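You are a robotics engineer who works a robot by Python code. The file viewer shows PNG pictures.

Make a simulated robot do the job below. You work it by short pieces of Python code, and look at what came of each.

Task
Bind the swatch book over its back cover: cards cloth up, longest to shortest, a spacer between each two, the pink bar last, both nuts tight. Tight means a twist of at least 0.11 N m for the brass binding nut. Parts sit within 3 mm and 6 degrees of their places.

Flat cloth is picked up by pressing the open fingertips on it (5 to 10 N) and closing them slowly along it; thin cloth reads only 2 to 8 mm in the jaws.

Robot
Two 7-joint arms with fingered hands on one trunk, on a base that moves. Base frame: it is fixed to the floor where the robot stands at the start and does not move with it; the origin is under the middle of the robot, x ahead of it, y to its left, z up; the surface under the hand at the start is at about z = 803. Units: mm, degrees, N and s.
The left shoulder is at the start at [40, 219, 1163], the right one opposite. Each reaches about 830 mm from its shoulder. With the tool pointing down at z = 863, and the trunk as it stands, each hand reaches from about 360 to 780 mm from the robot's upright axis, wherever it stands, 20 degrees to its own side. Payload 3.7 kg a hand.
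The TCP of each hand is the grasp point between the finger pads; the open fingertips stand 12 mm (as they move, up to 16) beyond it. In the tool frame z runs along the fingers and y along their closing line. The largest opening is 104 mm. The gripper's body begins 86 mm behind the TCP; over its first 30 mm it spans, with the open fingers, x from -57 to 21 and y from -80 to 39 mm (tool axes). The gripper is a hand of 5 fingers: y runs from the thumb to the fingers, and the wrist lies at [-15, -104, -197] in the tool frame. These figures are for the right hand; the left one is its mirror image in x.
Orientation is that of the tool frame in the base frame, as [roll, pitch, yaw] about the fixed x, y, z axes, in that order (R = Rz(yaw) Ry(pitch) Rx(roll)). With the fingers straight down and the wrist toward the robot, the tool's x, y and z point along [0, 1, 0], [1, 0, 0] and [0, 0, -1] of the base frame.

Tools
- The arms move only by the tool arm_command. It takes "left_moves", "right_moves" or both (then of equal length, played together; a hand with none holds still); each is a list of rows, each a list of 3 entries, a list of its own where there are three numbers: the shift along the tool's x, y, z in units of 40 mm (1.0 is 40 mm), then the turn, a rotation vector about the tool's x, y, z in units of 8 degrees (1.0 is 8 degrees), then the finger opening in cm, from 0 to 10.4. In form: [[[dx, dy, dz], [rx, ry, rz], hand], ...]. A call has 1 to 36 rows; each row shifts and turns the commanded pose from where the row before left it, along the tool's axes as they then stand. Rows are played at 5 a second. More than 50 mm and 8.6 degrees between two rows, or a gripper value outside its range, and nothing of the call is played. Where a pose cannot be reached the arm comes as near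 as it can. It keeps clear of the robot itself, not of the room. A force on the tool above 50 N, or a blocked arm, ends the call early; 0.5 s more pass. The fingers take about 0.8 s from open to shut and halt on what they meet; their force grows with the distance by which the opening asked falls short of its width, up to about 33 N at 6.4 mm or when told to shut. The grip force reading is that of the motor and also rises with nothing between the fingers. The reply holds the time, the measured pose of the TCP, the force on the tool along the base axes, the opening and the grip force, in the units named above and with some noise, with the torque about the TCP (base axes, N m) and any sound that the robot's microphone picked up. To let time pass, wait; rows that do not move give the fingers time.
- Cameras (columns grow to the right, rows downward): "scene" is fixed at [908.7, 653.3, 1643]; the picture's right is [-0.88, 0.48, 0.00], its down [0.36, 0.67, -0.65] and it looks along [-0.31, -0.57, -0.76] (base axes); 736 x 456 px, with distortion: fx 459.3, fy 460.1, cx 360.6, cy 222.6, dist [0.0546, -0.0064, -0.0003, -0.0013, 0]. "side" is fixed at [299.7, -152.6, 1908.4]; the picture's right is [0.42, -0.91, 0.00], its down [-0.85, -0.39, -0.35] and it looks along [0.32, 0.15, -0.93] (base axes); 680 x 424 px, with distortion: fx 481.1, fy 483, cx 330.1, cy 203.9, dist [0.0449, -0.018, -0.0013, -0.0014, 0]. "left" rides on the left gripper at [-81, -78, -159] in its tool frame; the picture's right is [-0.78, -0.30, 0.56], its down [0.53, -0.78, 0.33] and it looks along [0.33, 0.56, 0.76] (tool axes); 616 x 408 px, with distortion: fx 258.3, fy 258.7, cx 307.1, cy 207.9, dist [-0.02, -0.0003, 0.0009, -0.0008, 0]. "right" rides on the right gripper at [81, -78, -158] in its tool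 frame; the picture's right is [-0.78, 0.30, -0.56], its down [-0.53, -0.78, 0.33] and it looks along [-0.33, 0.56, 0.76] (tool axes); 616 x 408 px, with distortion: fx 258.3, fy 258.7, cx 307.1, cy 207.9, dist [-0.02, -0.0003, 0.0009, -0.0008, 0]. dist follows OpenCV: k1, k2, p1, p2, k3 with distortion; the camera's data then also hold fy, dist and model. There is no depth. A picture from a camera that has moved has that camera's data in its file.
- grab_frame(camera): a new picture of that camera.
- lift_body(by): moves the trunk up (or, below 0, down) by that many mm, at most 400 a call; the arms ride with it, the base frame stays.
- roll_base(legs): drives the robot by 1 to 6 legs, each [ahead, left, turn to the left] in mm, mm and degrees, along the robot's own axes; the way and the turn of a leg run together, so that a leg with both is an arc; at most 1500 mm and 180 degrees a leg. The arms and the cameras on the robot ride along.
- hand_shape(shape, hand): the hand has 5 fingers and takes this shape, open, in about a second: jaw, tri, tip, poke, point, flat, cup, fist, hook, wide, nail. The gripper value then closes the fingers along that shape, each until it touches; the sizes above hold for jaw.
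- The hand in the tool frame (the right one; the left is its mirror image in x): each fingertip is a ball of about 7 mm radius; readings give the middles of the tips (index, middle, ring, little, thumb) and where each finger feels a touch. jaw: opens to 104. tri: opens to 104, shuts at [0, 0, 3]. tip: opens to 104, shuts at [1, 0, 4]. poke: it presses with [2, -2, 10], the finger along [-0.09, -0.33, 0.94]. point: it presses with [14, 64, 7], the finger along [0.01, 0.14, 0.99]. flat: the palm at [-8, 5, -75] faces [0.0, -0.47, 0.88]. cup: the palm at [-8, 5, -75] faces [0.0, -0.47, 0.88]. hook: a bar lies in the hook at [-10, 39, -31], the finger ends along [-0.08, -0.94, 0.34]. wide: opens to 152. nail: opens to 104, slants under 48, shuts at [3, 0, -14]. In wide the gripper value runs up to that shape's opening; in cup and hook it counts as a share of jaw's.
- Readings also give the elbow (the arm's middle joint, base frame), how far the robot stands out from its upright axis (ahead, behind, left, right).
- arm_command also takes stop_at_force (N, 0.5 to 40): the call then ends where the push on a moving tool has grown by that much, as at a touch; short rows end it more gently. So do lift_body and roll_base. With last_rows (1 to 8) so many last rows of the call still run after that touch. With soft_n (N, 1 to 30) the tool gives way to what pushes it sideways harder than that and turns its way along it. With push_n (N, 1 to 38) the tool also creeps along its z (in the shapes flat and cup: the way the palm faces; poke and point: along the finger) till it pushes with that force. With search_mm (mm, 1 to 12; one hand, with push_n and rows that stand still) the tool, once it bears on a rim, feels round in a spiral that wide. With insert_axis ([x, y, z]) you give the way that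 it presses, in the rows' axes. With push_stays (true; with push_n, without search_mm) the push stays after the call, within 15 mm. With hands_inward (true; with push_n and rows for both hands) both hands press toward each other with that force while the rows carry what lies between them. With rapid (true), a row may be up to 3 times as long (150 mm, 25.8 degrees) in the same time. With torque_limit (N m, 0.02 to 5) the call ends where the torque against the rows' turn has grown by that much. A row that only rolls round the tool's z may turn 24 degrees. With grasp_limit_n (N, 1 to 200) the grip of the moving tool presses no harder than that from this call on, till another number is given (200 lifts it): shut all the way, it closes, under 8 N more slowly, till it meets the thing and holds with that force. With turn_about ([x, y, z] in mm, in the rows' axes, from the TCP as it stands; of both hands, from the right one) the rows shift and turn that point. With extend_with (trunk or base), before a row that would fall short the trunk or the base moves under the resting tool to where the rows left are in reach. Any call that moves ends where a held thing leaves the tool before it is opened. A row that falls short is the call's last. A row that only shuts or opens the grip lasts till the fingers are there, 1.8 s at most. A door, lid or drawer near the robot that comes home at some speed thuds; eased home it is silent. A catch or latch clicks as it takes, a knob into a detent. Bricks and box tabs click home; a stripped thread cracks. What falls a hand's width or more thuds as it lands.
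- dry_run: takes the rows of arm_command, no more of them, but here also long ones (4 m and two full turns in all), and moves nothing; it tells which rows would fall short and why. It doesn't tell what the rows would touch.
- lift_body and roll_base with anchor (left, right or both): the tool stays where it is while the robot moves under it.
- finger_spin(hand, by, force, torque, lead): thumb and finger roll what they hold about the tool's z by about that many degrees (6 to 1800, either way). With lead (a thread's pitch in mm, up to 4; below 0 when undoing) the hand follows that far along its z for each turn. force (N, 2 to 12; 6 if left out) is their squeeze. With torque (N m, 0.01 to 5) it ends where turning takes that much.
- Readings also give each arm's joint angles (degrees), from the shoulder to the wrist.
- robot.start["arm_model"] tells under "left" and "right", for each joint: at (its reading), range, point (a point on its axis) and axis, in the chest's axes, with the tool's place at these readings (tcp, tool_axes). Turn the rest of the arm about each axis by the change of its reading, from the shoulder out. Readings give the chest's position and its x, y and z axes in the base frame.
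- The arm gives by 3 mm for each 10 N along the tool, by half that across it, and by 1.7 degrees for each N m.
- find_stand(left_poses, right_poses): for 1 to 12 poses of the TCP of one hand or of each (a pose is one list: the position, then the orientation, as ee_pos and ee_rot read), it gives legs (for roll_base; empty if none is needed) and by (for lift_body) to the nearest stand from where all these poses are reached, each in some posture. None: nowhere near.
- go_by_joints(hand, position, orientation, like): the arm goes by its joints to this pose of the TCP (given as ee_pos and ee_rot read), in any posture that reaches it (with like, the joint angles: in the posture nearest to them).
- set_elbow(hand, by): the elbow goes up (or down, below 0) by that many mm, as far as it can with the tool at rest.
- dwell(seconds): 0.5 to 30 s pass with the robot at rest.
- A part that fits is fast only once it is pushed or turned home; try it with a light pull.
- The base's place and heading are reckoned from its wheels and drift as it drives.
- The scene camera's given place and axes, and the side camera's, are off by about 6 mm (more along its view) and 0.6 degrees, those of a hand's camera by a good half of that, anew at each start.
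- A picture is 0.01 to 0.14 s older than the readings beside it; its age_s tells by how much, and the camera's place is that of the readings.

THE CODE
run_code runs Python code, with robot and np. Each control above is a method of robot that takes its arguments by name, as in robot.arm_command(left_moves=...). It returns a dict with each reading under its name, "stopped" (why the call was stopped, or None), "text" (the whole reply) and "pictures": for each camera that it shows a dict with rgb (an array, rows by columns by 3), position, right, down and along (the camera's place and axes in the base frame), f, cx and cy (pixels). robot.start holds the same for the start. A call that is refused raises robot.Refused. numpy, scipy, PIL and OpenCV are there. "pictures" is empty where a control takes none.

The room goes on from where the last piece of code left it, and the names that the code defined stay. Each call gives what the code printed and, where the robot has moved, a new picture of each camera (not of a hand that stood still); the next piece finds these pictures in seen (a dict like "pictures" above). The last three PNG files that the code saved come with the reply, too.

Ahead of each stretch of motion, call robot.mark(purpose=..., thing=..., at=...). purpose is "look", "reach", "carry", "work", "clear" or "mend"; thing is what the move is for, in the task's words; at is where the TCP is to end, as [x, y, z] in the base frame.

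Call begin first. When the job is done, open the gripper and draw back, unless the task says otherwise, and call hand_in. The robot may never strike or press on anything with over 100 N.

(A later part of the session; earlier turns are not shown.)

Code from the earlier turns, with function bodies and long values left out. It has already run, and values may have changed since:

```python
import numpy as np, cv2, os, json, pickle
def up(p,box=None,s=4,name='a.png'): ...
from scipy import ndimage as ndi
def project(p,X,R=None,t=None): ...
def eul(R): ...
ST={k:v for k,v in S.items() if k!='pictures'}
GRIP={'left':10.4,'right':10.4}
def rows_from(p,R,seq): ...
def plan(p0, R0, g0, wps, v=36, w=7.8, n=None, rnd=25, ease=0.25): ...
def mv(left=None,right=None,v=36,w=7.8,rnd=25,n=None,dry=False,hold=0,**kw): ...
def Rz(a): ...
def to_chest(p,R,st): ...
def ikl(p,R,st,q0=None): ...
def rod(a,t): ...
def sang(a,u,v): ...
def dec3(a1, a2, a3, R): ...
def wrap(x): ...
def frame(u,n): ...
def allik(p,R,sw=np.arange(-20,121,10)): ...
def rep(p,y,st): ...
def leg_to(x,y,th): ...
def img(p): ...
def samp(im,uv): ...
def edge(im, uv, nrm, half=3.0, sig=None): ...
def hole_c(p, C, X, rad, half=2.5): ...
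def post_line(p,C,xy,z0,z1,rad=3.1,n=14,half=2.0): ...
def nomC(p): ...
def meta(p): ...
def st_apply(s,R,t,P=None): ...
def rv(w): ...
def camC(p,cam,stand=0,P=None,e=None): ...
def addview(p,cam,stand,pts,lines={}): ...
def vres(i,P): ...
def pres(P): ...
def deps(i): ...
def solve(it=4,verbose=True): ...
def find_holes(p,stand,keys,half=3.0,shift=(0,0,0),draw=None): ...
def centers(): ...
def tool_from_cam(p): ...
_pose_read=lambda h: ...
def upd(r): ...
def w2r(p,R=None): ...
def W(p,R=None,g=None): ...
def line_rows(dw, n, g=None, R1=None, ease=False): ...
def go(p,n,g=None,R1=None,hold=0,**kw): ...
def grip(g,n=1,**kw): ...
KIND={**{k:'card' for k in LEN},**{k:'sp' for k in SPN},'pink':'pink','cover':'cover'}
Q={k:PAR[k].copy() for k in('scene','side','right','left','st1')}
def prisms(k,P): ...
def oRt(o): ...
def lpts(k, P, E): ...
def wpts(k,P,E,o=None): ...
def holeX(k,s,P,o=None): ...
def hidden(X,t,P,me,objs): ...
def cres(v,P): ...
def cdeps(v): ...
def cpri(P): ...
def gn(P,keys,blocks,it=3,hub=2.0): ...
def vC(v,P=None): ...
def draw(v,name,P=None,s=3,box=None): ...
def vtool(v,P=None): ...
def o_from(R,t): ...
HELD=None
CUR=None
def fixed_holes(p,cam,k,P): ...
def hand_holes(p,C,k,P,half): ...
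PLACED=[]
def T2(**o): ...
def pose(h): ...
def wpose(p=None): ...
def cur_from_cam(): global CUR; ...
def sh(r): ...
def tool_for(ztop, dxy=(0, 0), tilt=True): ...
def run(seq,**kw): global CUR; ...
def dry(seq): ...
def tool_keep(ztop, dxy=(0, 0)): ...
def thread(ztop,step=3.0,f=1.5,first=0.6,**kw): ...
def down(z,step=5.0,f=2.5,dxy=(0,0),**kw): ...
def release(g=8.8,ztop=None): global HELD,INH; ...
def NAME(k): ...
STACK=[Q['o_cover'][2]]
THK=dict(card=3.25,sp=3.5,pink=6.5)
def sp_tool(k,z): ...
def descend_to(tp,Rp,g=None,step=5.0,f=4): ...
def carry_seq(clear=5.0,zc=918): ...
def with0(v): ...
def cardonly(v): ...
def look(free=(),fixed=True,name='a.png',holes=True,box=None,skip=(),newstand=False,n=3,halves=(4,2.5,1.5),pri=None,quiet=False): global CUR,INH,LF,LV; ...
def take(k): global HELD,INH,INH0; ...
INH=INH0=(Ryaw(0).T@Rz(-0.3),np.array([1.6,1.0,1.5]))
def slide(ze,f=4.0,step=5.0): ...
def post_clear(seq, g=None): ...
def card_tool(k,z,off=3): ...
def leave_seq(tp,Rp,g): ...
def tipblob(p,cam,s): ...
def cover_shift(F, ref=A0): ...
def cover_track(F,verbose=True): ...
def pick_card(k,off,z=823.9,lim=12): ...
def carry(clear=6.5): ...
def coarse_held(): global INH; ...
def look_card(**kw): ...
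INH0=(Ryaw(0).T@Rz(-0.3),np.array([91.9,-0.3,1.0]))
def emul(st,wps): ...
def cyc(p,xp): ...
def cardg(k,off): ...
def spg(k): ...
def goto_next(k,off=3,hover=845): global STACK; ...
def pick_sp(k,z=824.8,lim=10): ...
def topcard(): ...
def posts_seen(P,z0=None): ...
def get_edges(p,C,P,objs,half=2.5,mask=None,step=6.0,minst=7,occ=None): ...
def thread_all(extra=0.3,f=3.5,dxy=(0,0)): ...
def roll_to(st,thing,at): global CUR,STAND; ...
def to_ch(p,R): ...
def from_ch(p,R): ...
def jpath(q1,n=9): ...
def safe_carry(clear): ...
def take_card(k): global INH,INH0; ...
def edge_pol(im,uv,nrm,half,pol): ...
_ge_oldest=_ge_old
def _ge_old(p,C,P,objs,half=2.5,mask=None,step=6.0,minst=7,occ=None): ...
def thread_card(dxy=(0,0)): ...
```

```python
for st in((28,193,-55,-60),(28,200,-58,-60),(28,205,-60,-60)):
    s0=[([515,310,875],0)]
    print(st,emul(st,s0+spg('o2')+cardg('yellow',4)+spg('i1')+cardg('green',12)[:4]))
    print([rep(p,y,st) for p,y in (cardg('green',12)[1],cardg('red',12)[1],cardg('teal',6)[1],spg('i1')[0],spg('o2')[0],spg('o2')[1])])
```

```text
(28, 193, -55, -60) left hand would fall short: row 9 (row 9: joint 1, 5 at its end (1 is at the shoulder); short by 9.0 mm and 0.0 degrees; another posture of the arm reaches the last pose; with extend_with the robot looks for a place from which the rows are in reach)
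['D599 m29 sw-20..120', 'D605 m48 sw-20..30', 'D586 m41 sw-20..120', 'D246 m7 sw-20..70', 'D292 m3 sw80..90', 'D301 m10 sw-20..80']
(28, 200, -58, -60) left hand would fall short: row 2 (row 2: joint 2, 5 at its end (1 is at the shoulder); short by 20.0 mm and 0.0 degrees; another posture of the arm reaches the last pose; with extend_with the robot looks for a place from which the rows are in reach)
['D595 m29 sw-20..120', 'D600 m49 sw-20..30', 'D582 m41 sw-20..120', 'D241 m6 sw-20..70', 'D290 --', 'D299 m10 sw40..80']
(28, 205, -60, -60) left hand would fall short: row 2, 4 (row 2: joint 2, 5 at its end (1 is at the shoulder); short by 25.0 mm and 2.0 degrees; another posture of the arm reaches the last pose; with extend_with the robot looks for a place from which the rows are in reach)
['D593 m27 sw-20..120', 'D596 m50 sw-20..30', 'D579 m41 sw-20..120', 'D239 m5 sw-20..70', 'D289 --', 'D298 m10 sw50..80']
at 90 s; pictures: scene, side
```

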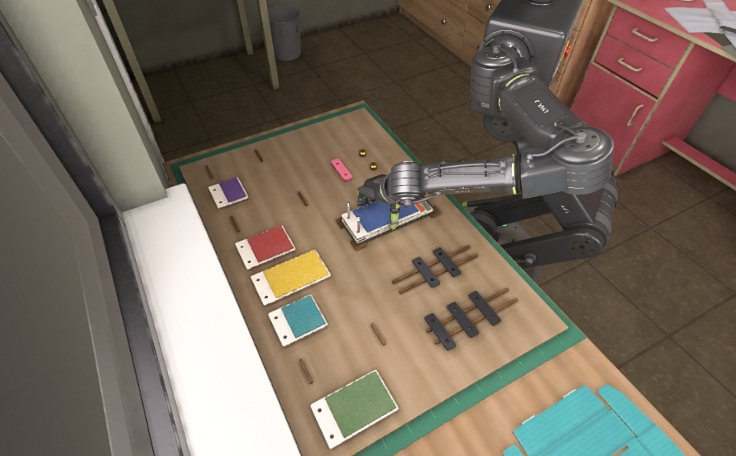

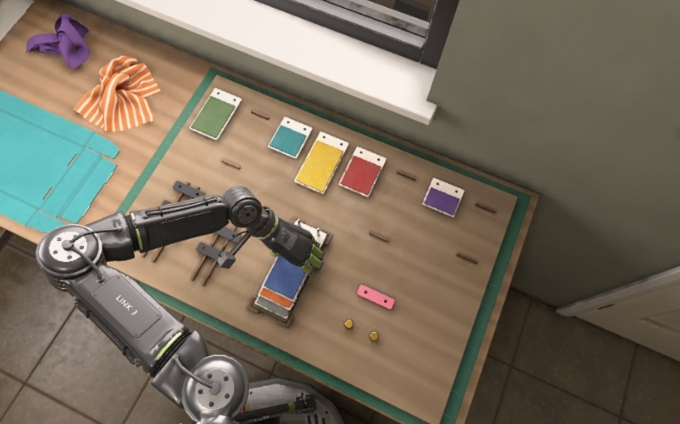

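```python
STACK[-1]=834.3
release(8.9)
t,R=CUR;seq=[(t+[0,0,7],R,8.9)]+plan(t+[0,0,7],R,8.9,[(np.r_[t[:2]+[-3,0],868],None,None)],v=20);print(post_clear(seq))
run(seq)
r=roll_to((28,193,-55),'spacer',[512,312,868])
P=look(newstand=True,halves=(7,5,3,1.5),holes=False);up(LF['scene'],(310,160,450,260),8,'b.png')
tp,Rp=sp_tool('o2',843)
seq=plan(*CUR,8.9,[(np.r_[tp[:2]+[14,-8],856],Rp,8.9),(tp,Rp,8.9)],rnd=15,v=30);dry(seq+[(*sp_tool('o2',824.8),8.9)])
```

```text
t 90.6 stopped: None | read [510.2, 38.0, 838.3] [179.7, -0.1, -0.8] F [0.3, 0.0, 0.0] T [0.0, -0.04, -0.02] w 89.7 gf 0.1 q [80.8, 134.7, -101.1, 121.6, 121.9, -50.9, -66.5]
   {'left_mean force': [-0.31, 0.02, 0.0], 'left_fingertips': [[-6.6, 51.9, 4.2], [10.6, 51.1, 3.7], [28.2, 51.5, -0.1], [41.6, 50.2, -14.6], [-1.2, -52.1, 3.0]]}
36.3
t 91.9 stopped: None | read [506.4, 38.3, 869.0] [179.7, -0.1, -0.7] F [0.2, 0.4, 0.1] T [0.02, 0.03, 0.0] w 89.7 gf 0.1 q [79.6, 136.8, -94.7, 123.3, 123.9, -54.8, -64.1]
   {'left_fingertips': [[-6.6, 51.9, 4.2], [10.6, 51.1, 3.7], [28.2, 51.5, -0.1], [41.6, 48.9, -14.9], [-1.2, -52.1, 3.0]]}
leg [-223.7  162.2    0.1] None [28.0, 191.2, -55.4] [31.2, 195.6, 1099.0]
stand [ 0.22 -1.49  0.  ]
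tool [512.75 315.63 867.67] [179.85  -0.06  -0.53] e [ 0.05 -0.04 -0.    0.    0.    0.67] sd [0.8  0.8  0.21] rms 0.49 171 []
every row is in reach
at 94 s; pictures: scene, right, left, side, a.png, b.png
```

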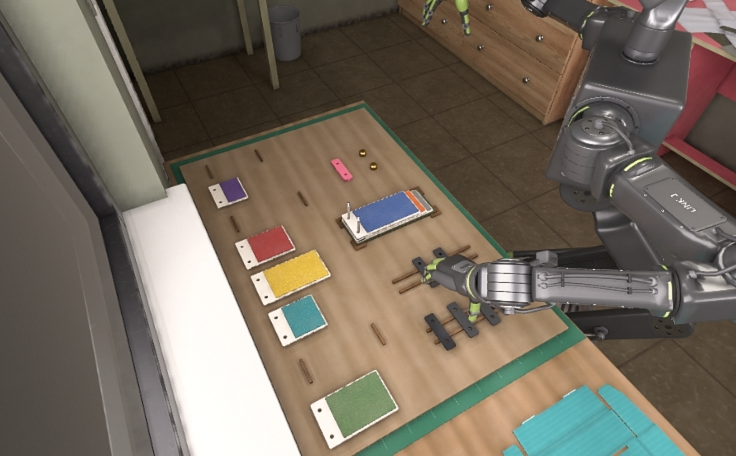

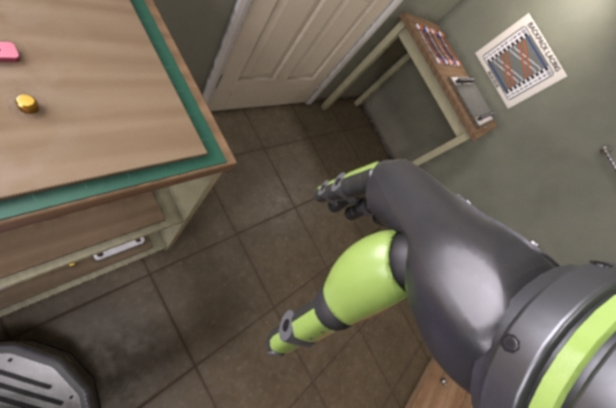

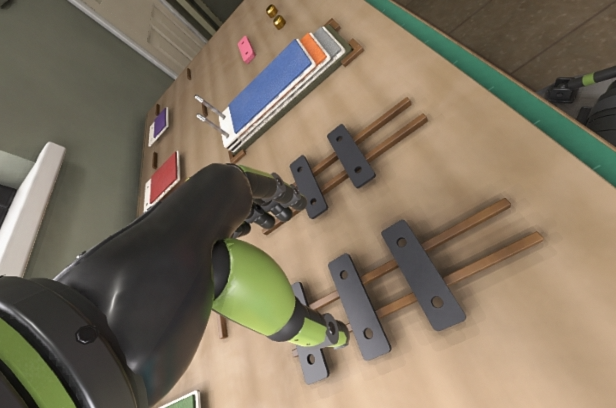

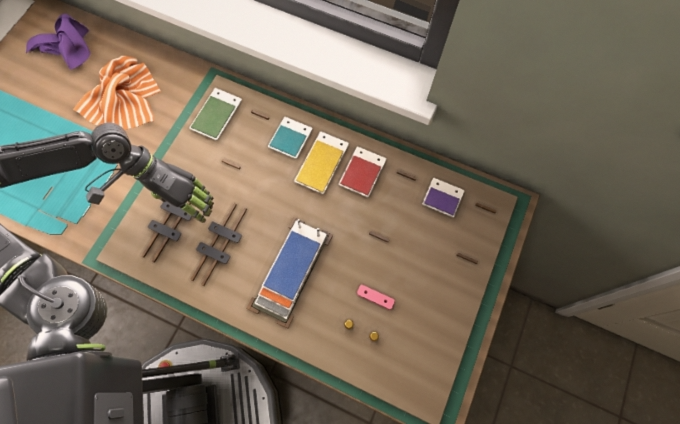

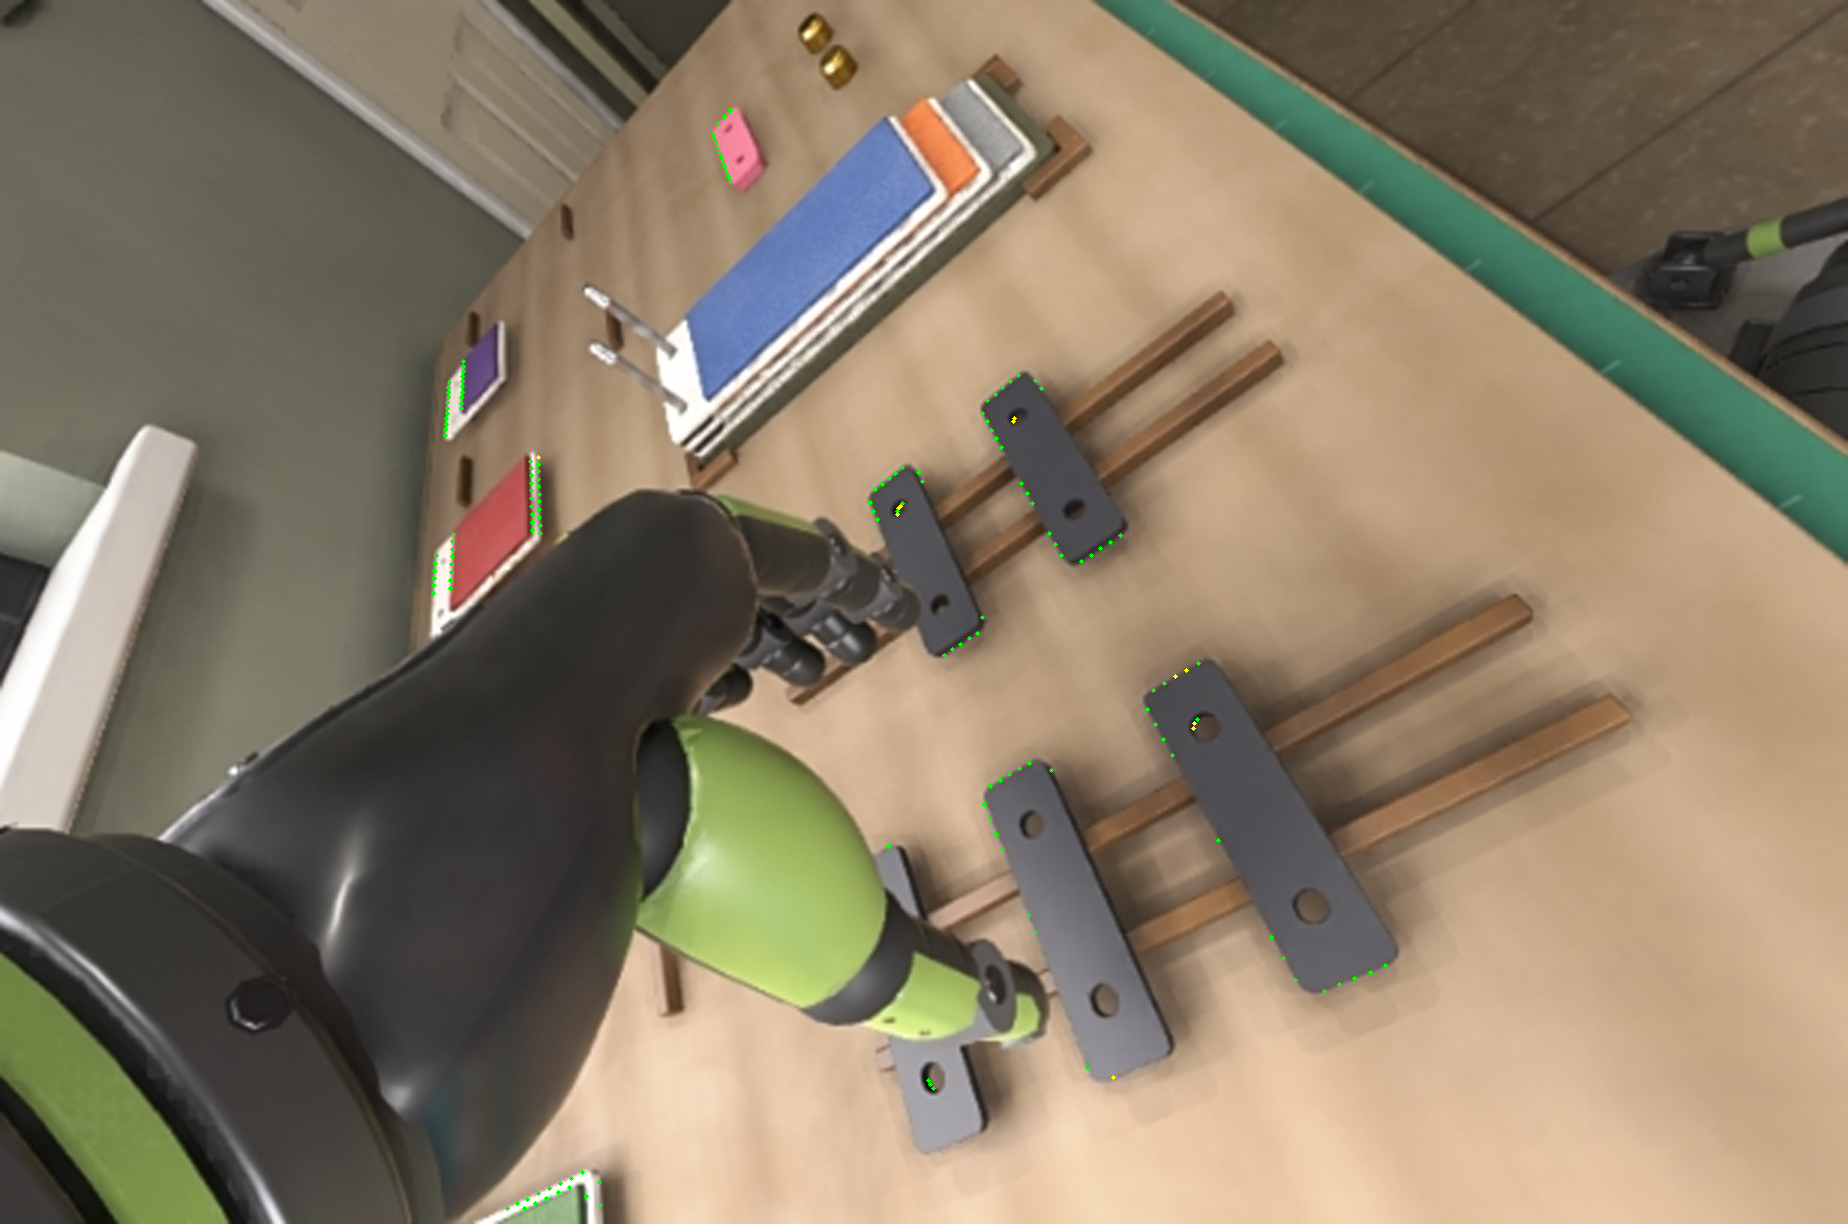

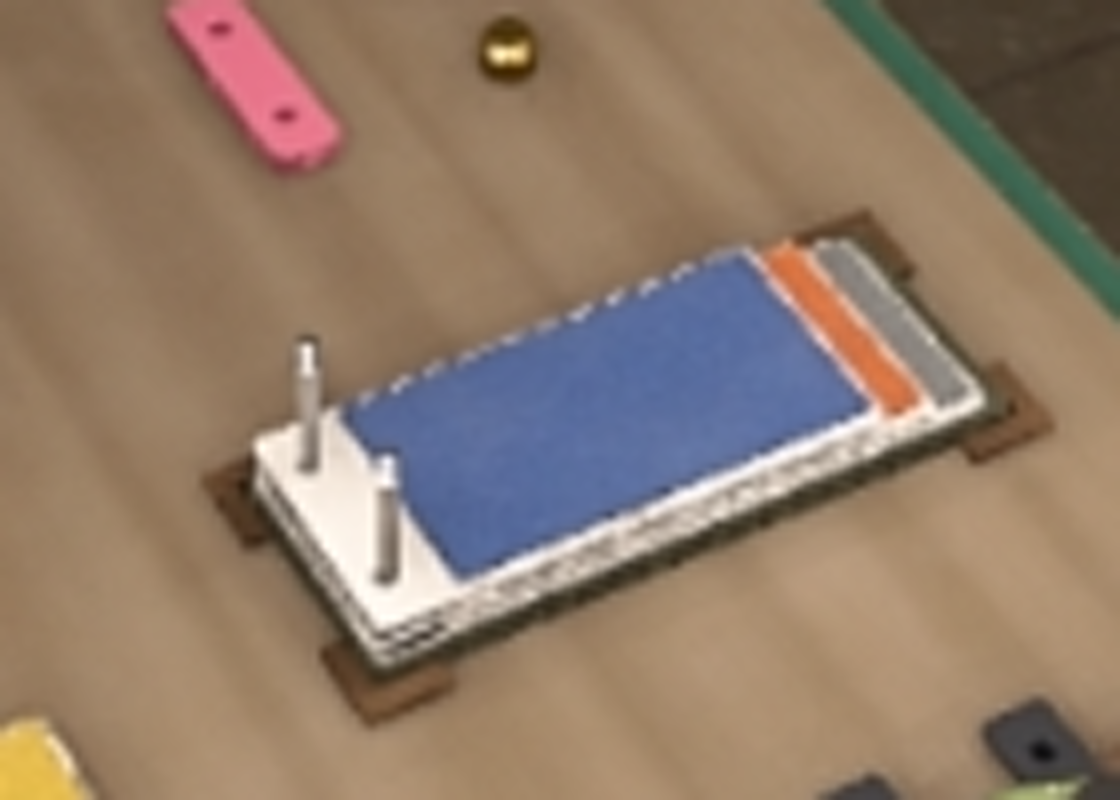

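```python
P=look(free=['o0','o1','o2','i0','i1'],pri=[.5,.5,.1,.4,.05,.05],name=None,halves=(2,1.5))
tp,Rp=sp_tool('o2',843)
seq=plan(*CUR,8.9,[(np.r_[tp[:2]+[14,-8],856],Rp,8.9),(tp,Rp,8.9)],rnd=15,v=30)
robot.mark(purpose='reach',thing='spacer',at=[float(x) for x in sp_tool('o2',824.8)[0]]);run(seq)
P=look(name=None)
if pick_sp('o2') and safe_carry(5):
    P=look(free=[topcard()],pri=None,box=(160,110,560,408));posts_seen(P)
```

```text
tool [512.89 315.59 867.2 ] [179.82  -0.1   -0.53] e [ 0.03 -0.07  0.01  0.05  0.03  0.12] sd [0.32 0.27 0.29] rms 0.45 174 []
   o0 [565.42 346.39 823.97   0.02   0.    -0.  ] +- [0.33 0.31 0.1  0.39 0.05 0.05] n 4 | to posts [-25.88 311.29   0.08]
   o1 [510.86 346.4  823.99   0.17  -0.    -0.  ] +- [0.24 0.21 0.1  0.25 0.05 0.05] n 16 | to posts [-80.44 311.3    0.23]
   o2 [455.9  346.28 823.99  -0.08   0.    -0.  ] +- [0.23 0.2  0.1  0.2  0.05 0.05] n 20 | to posts [-135.4   311.18   -0.02]
   i0 [510.74 216.55 823.96  -0.09   0.     0.  ] +- [0.25 0.25 0.1  0.29 0.05 0.05] n 22 | to posts [-80.56 181.45  -0.03]
   i1 [455.96 216.48 823.97  -0.06   0.    -0.  ] +- [0.22 0.27 0.1  0.23 0.05 0.05] n 26 | to posts [-135.34  181.38   -0.  ]
t 95.5 stopped: None | read [451.7, 346.8, 843.7] [179.8, -0.2, -0.1] F [-0.3, -0.1, -0.1] T [-0.03, 0.02, 0.01] w 89.7 gf 0.1 q [69.4, 146.8, -102.4, 130.6, 130.9, -44.9, -79.6]
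   {'left_fingertips': [[-6.6, 51.9, 4.2], [10.7, 51.7, 3.4], [28.2, 51.5, -0.1], [41.6, 48.9, -14.9], [-1.2, -52.1, 3.0]]}
tool [453.74 344.64 843.22] [179.79  -0.13  -0.16] e [-0.03 -0.03 -0.11  1.88 -1.26 -0.45] sd [0.21 0.2  0.27] rms 0.49 177 []
t 96.6 stopped: None | read [450.6, 348.9, 825.6] [-180.0, -0.1, 0.0] F [0.6, 0.0, 1.2] T [-0.02, 0.01, 0.0] w 89.7 gf 0.0 q [70.4, 144.9, -106.3, 129.6, 128.8, -42.4, -80.1]
   {'left_fingertips': [[-6.6, 51.9, 4.2], [10.7, 51.7, 3.4], [28.2, 51.5, -0.1], [41.6, 48.9, -14.9], [-1.2, -52.1, 3.0]]}
tool [453.15 345.91 824.89] [-179.82    0.04   -0.05] e [ 0.04  0.02 -0.02  1.8  -2.5   0.57] sd [0.21 0.22 0.27] rms 0.55 190 []
t 97.9 stopped: None | read [450.3, 349.2, 825.9] [-180.0, -0.1, 0.0] F [-0.1, -0.4, 0.0] T [0.0, 0.01, 0.03] w 77.7 gf 10.1 q [70.3, 145.0, -106.2, 129.7, 128.8, -42.5, -80.1]
   {'left_mean force': [0.01, -0.14, 0.03], 'left_fingertips': [[-5.8, 46.0, 4.1], [10.6, 46.0, 3.5], [27.0, 40.7, -0.1], [41.9, 41.4, -13.6], [0.3, -44.7, 3.5]], 'left_touch': [[-6.3, 40.9, 4.3], [10.6, 41.2, 4.4], None, None, [-0.5, -39.2, 3.0]]}
tool [452.81 346.28 825.13] [-179.79    0.04   -0.05] e [ 0.03  0.02 -0.01  1.76 -2.36  0.57] sd [0.28 0.26 0.27] rms 0.57 198 []
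   o2 [455.8  345.65 824.01   0.04  -0.04   0.01] +- [0.21 0.26 0.2  0.26 0.29 0.19] n 27 | to posts [-135.5   310.55    0.1 ]
in hand [2.99 0.63 1.11]
every row is in reach
t 102.0 stopped: None | read [586.8, 38.7, 901.3] [-179.9, 0.0, 0.0] F [0.4, -0.6, 0.1] T [-0.02, 0.03, 0.01] w 76.6 gf 9.0 q [26.6, 75.6, -16.7, 107.1, 89.3, -67.9, -14.3]
   {'left_fingertips': [[-5.0, 45.3, 4.2], [10.6, 45.2, 4.2], [26.6, 40.1, 0.5], [42.5, 42.6, -13.5], [-1.5, -45.6, 3.3]], 'left_touch': [[-4.3, 39.5, 4.5], [10.3, 40.2, 4.0], None, None, [-0.9, -40.6, 3.1]]}
tool [587.61  35.91 900.42] [-179.76    0.02   -0.01] e [-0.07 -0.01  0.    0.67 -2.45  0.58] sd [0.32 0.28 0.18] rms 0.58 213 ['pinkL']
   blue [591.23  35.   837.69  -0.23  -0.     0.  ] +- [0.1  0.17 0.24 0.08 0.05 0.05] n 59 | to posts [-0.07 -0.1  -0.17]
   o2 [590.46  35.13 899.28   0.76   1.62   0.28] +- [0.23 0.24 0.34 0.24 0.67 0.31] n 55 | to posts [-0.84  0.03  0.81]
   in hand [2.85 0.79 1.14] [0.76 1.6  0.04]
post L [-0.41 -0.68] 5.52 [0.58 0.09]
post R [-0.78 -0.67] 5.59 [0.83 0.07]
at 102 s; pictures: scene, left, side, a.png
```

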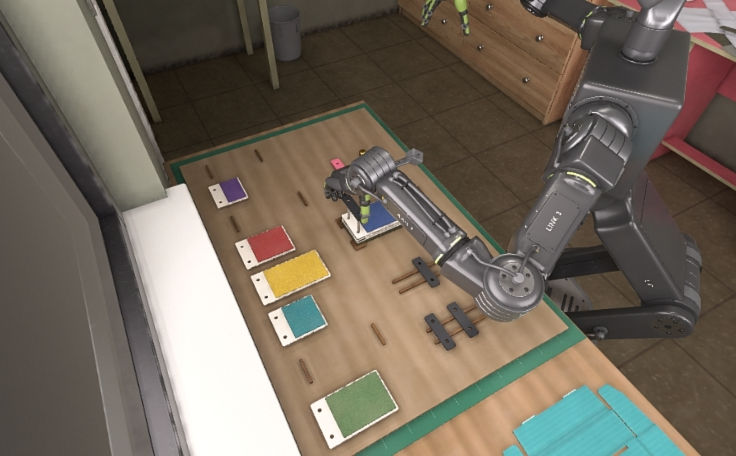

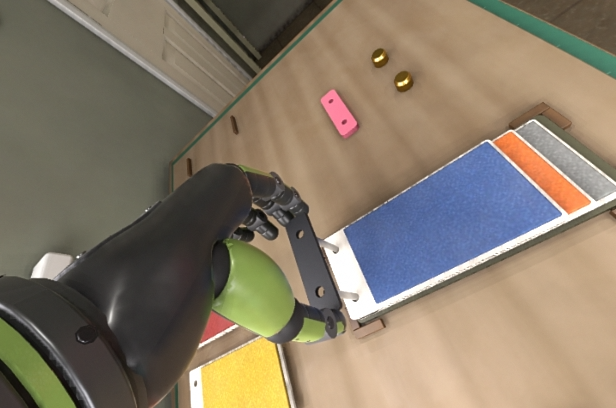

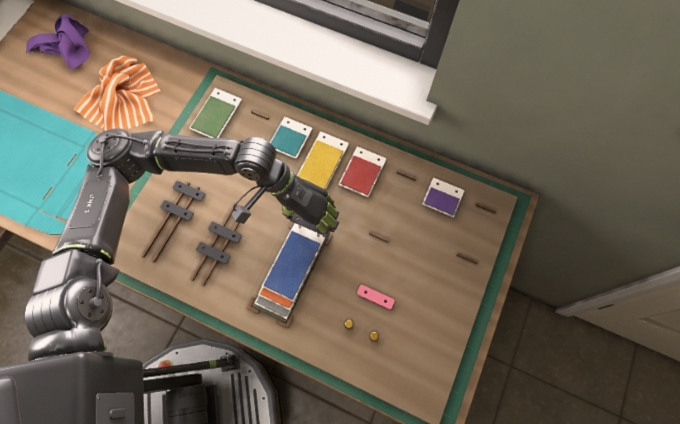

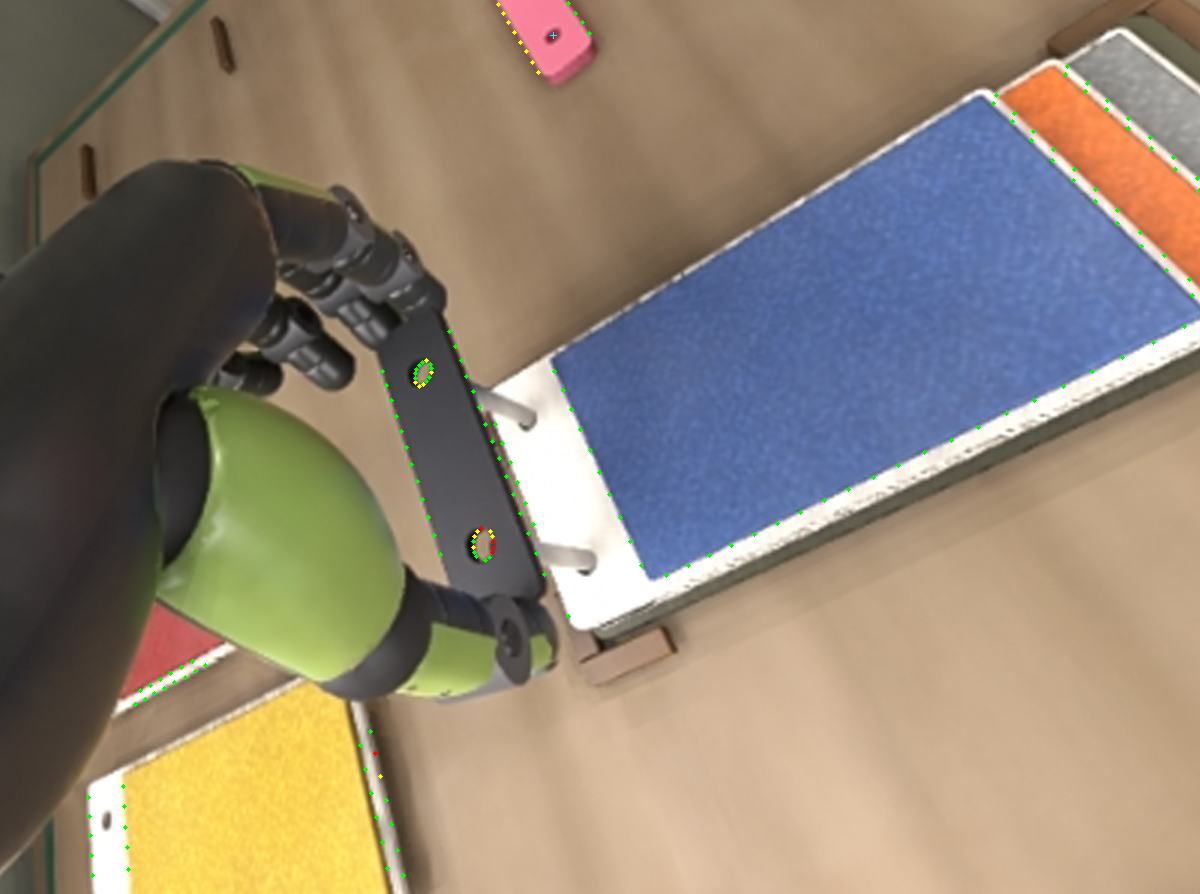

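```python
Q['o_cover'][:2]=[590.8,34.6];Q['st3'][:2]+=[1.1,-1.9]
STACK[-1]=837.6
def seat_sp():
    r=thread_all()
    P=look(box=(160,110,520,408));gap=Q['o_'+HELD][2]-STACK[-1]-THK[KIND[HELD]];print('gap',round(gap,2),'elbow',ST['left_elbow'])
    return abs(gap)<1.6
if seat_sp() and goto_next('yellow',4):
    P=look(name='b.png');up(LF['scene'],(310,160,450,260),8,'c.png')
```

```text
t 105.5 stopped: None | read [586.6, 38.1, 842.2] [-179.8, 0.1, -1.0] F [1.3, -0.8, 1.6] T [0.0, 0.0, 0.02] w 76.4 gf 10.0 q [19.1, 74.1, -18.3, 105.6, 86.8, -60.1, -18.4]
   {'left_fingertips': [[-6.9, 44.3, 4.0], [11.0, 46.2, 4.2], [26.6, 40.1, 0.5], [42.5, 42.6, -13.5], [0.4, -43.8, 2.7]], 'left_touch': [[-6.6, 40.2, 3.6], [11.0, 39.3, 3.8], None, None, [0.9, -39.8, 2.1]]}
tool [587.07  35.46 842.03] [-179.76    0.08   -1.05] e [ 0.07  0.01  0.01 -0.79 -0.45  0.17] sd [0.17 0.1  0.1 ] rms 0.51 156 ['pinkL', 'pinkR']
   o2 [590.55  34.77 841.02  -1.86  -0.74   0.04] +- [0.21 2.   0.35 0.28 0.77 0.35] n 26 | to posts [-0.25  0.17 -1.8 ]
   in hand [3.49 0.63 1.01] [-0.81 -0.83 -0.19]
gap 0.02 elbow [508.2, 420.1, 1016.7]
post clearance 14.7 every row is in reach
expected top 841.0 seen 841.02
t 106.6 stopped: None | read [586.1, 38.6, 840.9] [-179.8, 0.2, -1.1] F [0.1, 0.1, 0.4] T [0.01, 0.04, 0.02] w 89.2 gf 0.1 q [19.0, 74.1, -18.3, 105.6, 86.8, -60.0, -18.4]
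   {'left_mean force': [-0.03, -0.1, 0.67], 'left_fingertips': [[-6.5, 52.3, 3.9], [11.0, 51.8, 4.7], [26.9, 51.6, -0.4], [41.3, 49.9, -14.8], [-0.2, -52.6, 2.4]]}
t 108.9 stopped: None | read [766.8, 89.2, 842.6] [179.7, 0.2, -0.2] F [-0.3, 0.0, -0.6] T [-0.03, 0.0, 0.01] w 86.5 gf 0.0 q [44.4, 61.9, -20.3, 55.9, 88.8, -79.0, -56.6]
   {'left_fingertips': [[-6.1, 49.7, 4.9], [10.4, 50.7, 4.1], [26.6, 49.9, 0.1], [42.6, 50.8, -16.4], [0.0, -50.9, 2.7]]}
tool [767.38  87.52 843.3 ] [179.88   0.26  -0.21] e [ 0.01  0.04 -0.14  0.46 -0.15  1.2 ] sd [0.2  0.13 0.13] rms 0.7 198 []
at 109 s; pictures: scene, left, side, a.png, b.png, c.png
```

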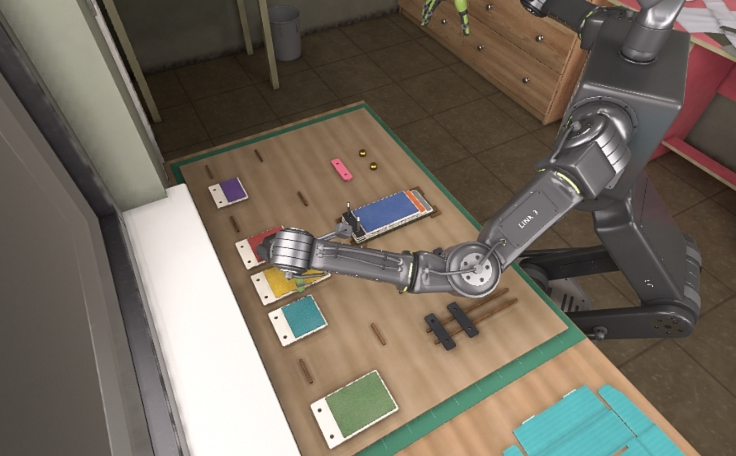

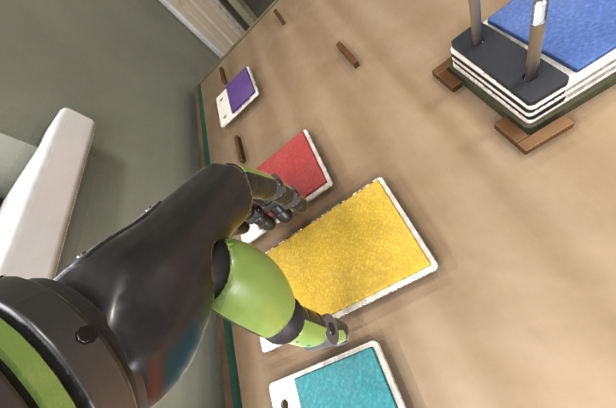

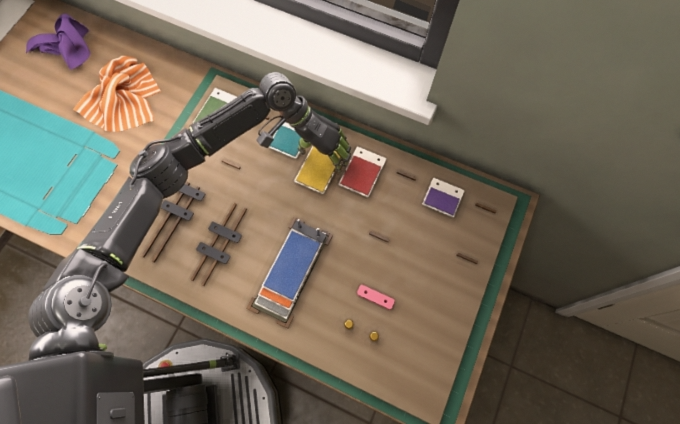

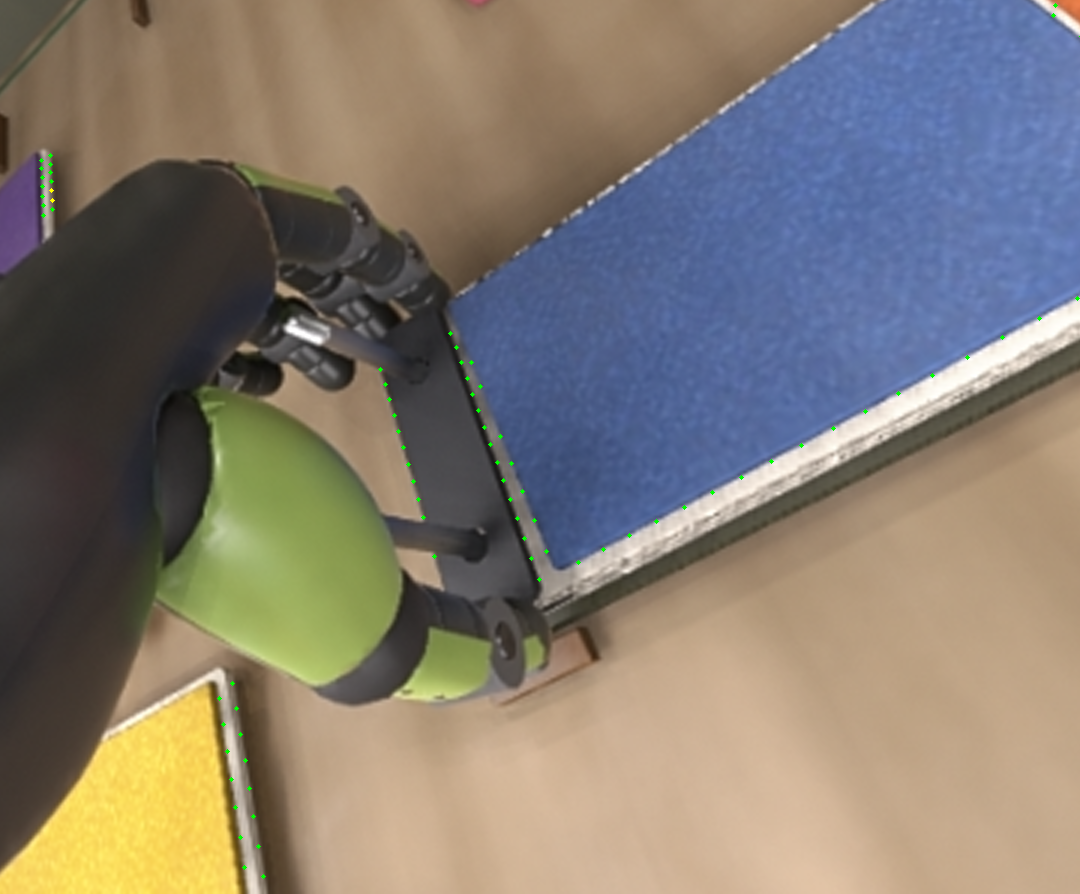

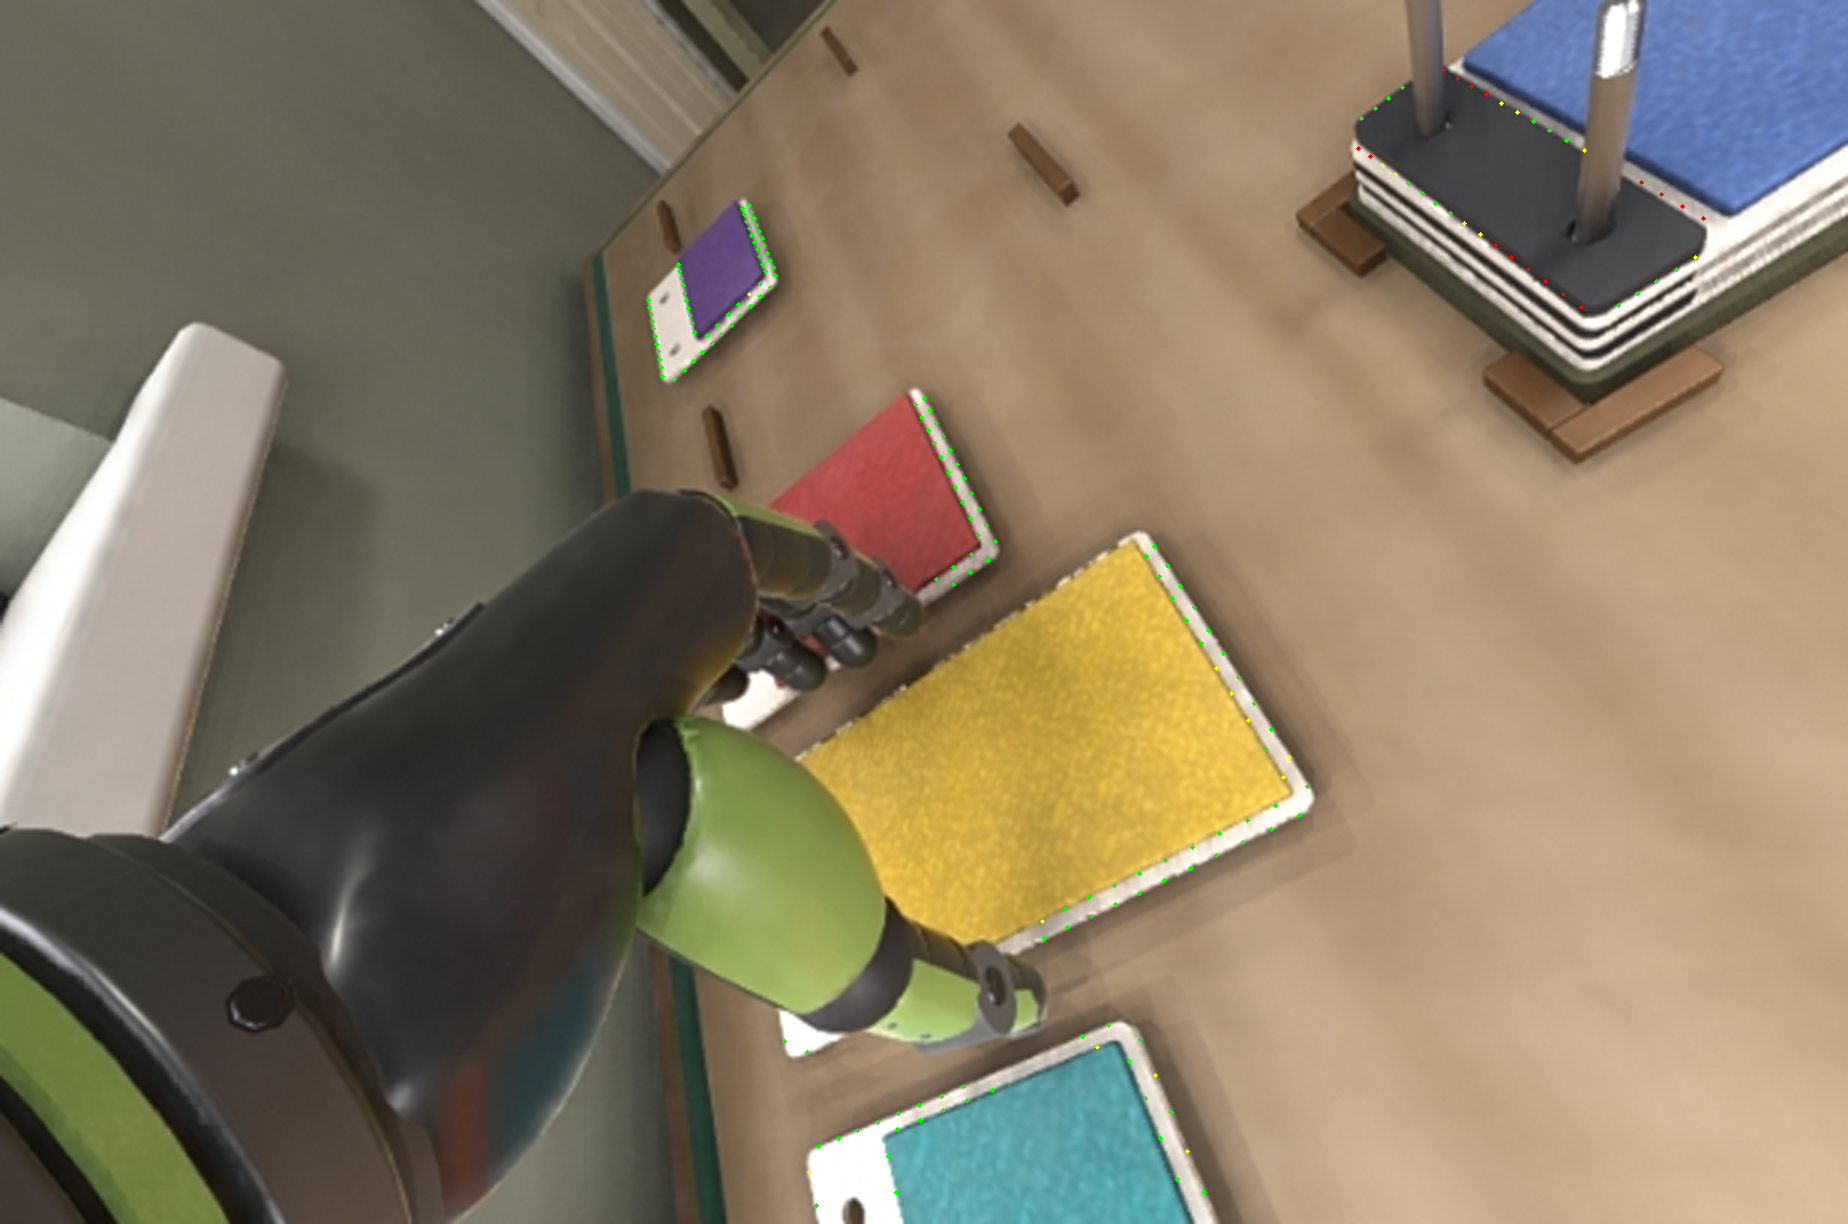

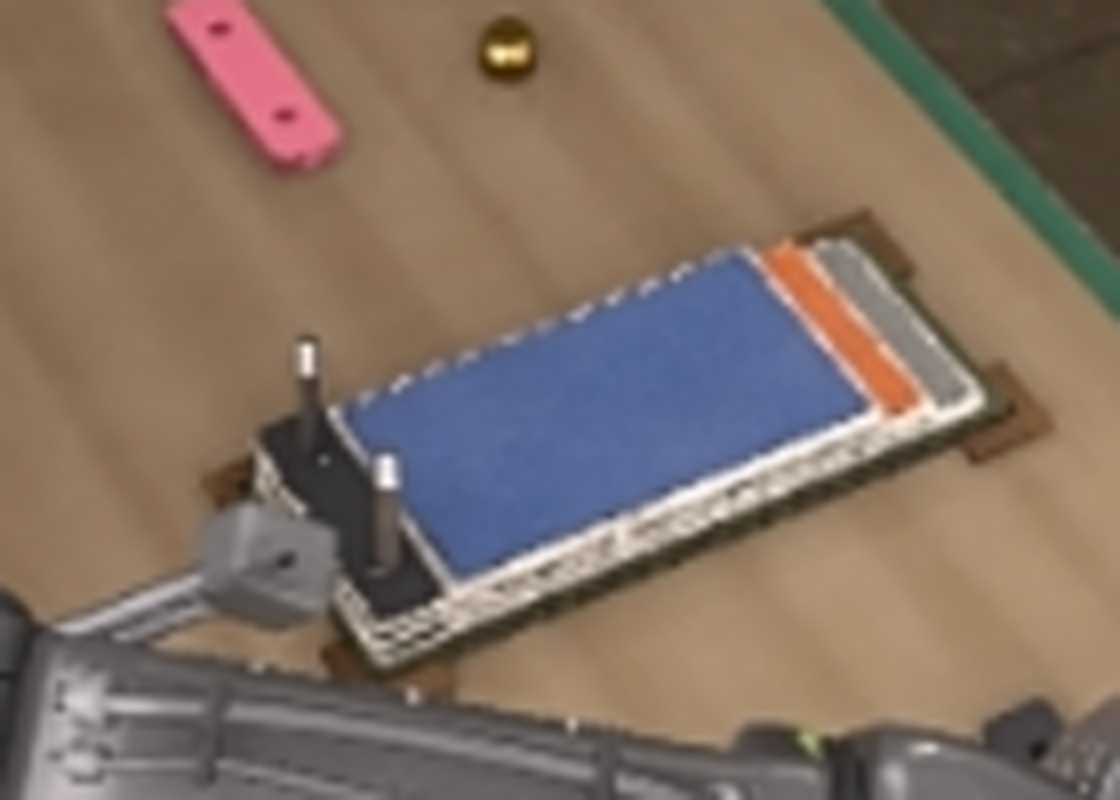

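```python
_ge5=get_edges
def get_edges(p,C,P,objs,half=2.5,mask=None,step=6.0,minst=7,occ=None):
    return _ge5(p,C,P,[k for k in objs if not(KIND[k]=='sp' and k in PLACED)],half,mask,step,minst,occ or objs)
P=look(free=['yellow','teal'],pri=[.4,.4,.1,.3,.05,.05],name=None);posts_seen(P,846)
if pick_card('yellow',4):
    take_card('yellow')
    if safe_carry(8):
        P=look_card(box=(160,110,520,408));up(LF['scene'],(310,160,450,260),8,'b.png');print(ST['left_elbow'])
```

```text
tool [767.37  87.3  843.15] [179.84   0.23  -0.24] e [-0.03  0.01 -0.16  0.41 -0.23  0.96] sd [0.29 0.24 0.35] rms 0.36 159 []
   scene ['yellowL', 'yellowR', 'tealL', 'tealR'] [ 0.13  0.01  0.06  0.04  0.03 -0.02 -0.1  -0.15]
   yellow [836.26  87.04 823.42  -0.11  -0.    -0.  ] +- [0.11 0.17 0.1  0.09 0.05 0.05] n 44 | to posts [245.46  52.44  -0.05]
   teal [836.5  188.96 823.4   -0.03  -0.     0.  ] +- [0.14 0.16 0.1  0.12 0.05 0.05] n 29 | to posts [245.7  154.36   0.03]
post L [ 0.07 -0.06] 6.08 [0.09 0.36]
post R [ 0.16 -0.1 ] 5.69 [0.18 0.5 ]
t 110.1 stopped: None | read [765.4, 89.2, 824.2] [-179.6, 0.1, 0.0] F [0.0, 0.1, 0.5] T [-0.04, -0.03, -0.02] w 86.5 gf 0.0 q [42.4, 61.1, -20.2, 55.8, 88.5, -77.0, -57.4]
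   {'left_fingertips': [[-6.1, 49.7, 4.9], [10.4, 50.7, 4.1], [26.6, 49.9, 0.1], [42.6, 50.8, -16.4], [0.0, -50.9, 2.7]]}
tool [766.22  86.49 824.6 ] [-179.72    0.     -0.17] e [ 0.02  0.02 -0.24  0.84 -0.95  0.99] sd [0.25 0.13 0.24] rms 0.4 154 []
t 111.2 stopped: None | read [765.5, 89.5, 824.5] [-179.6, 0.0, 0.0] F [-0.8, -0.2, 0.6] T [0.0, -0.02, -0.04] w 78.6 gf 12.2 q [42.4, 61.2, -20.2, 55.8, 88.5, -77.0, -57.4]
   {'left_mean force': [-0.33, -0.18, 0.05], 'left_fingertips': [[-7.0, 45.6, 5.7], [11.3, 46.2, 3.7], [28.5, 46.0, 0.0], [41.4, 40.0, -11.8], [-0.7, -44.6, 3.3]], 'left_touch': [[-6.2, 40.6, 5.4], [11.4, 39.3, 4.6], [26.9, 39.8, 2.5], None, [-0.7, -38.6, 3.6]]}
tool [766.23  86.78 824.87] [-179.71   -0.03   -0.16] e [ 0.02  0.   -0.23  0.83 -0.91  0.92] sd [0.27 0.19 0.31] rms 0.38 154 []
   scene ['yellowL', 'yellowR'] [ 0.04 -0.08 -0.01  0.04]
   yellow [835.95  87.25 823.46   1.36  -0.26  -0.09] +- [0.11 0.19 0.28 0.11 0.38 0.38] n 45 | to posts [245.15  52.65   1.41]
in hand [69.72 -0.66  1.45]
every row is in reach
t 114.0 stopped: None | read [519.2, 36.9, 902.3] [-179.7, 0.0, -1.3] F [-0.5, 0.3, -0.7] T [0.0, 0.04, -0.01] w 78.7 gf 12.4 q [22.3, 78.9, -15.7, 121.2, 85.9, -64.6, -2.0]
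   {'left_fingertips': [[-6.6, 44.7, 4.3], [11.3, 46.2, 3.7], [28.5, 46.0, 0.0], [42.1, 40.8, -11.7], [1.5, -44.1, 3.0]], 'left_touch': [[-5.3, 41.1, 5.1], [11.1, 39.7, 4.4], [28.5, 40.1, 1.1], None, [1.1, -38.7, 3.2]]}
coarse [(3752.5, -0.5, -0.5, 0.8, 0.0), (3730.2, -1.0, -0.5, 0.8, 0.0)]
tool [519.12  34.52 902.4 ] [-179.64    0.06   -1.24] e [-0.08 -0.03 -0.09 -0.25 -0.24 -0.83] sd [0.29 0.26 0.34] rms 0.42 156 ['pinkL']
   scene ['yellowL', 'yellowR'] [ 0.25 -0.08  0.27 -0.03]
   yellow [589.76  33.17 900.76  -0.37  -0.27   0.23] +- [0.13 0.2  0.32 0.12 0.42 0.42] n 45 | to posts [-1.04 -1.43 -0.31]
   in hand [70.65 -0.17  1.58] [ 0.87 -0.32 -0.13]
[511.4, 425.7, 1046.0]
at 114 s; pictures: scene, left, side, a.png, b.png
```

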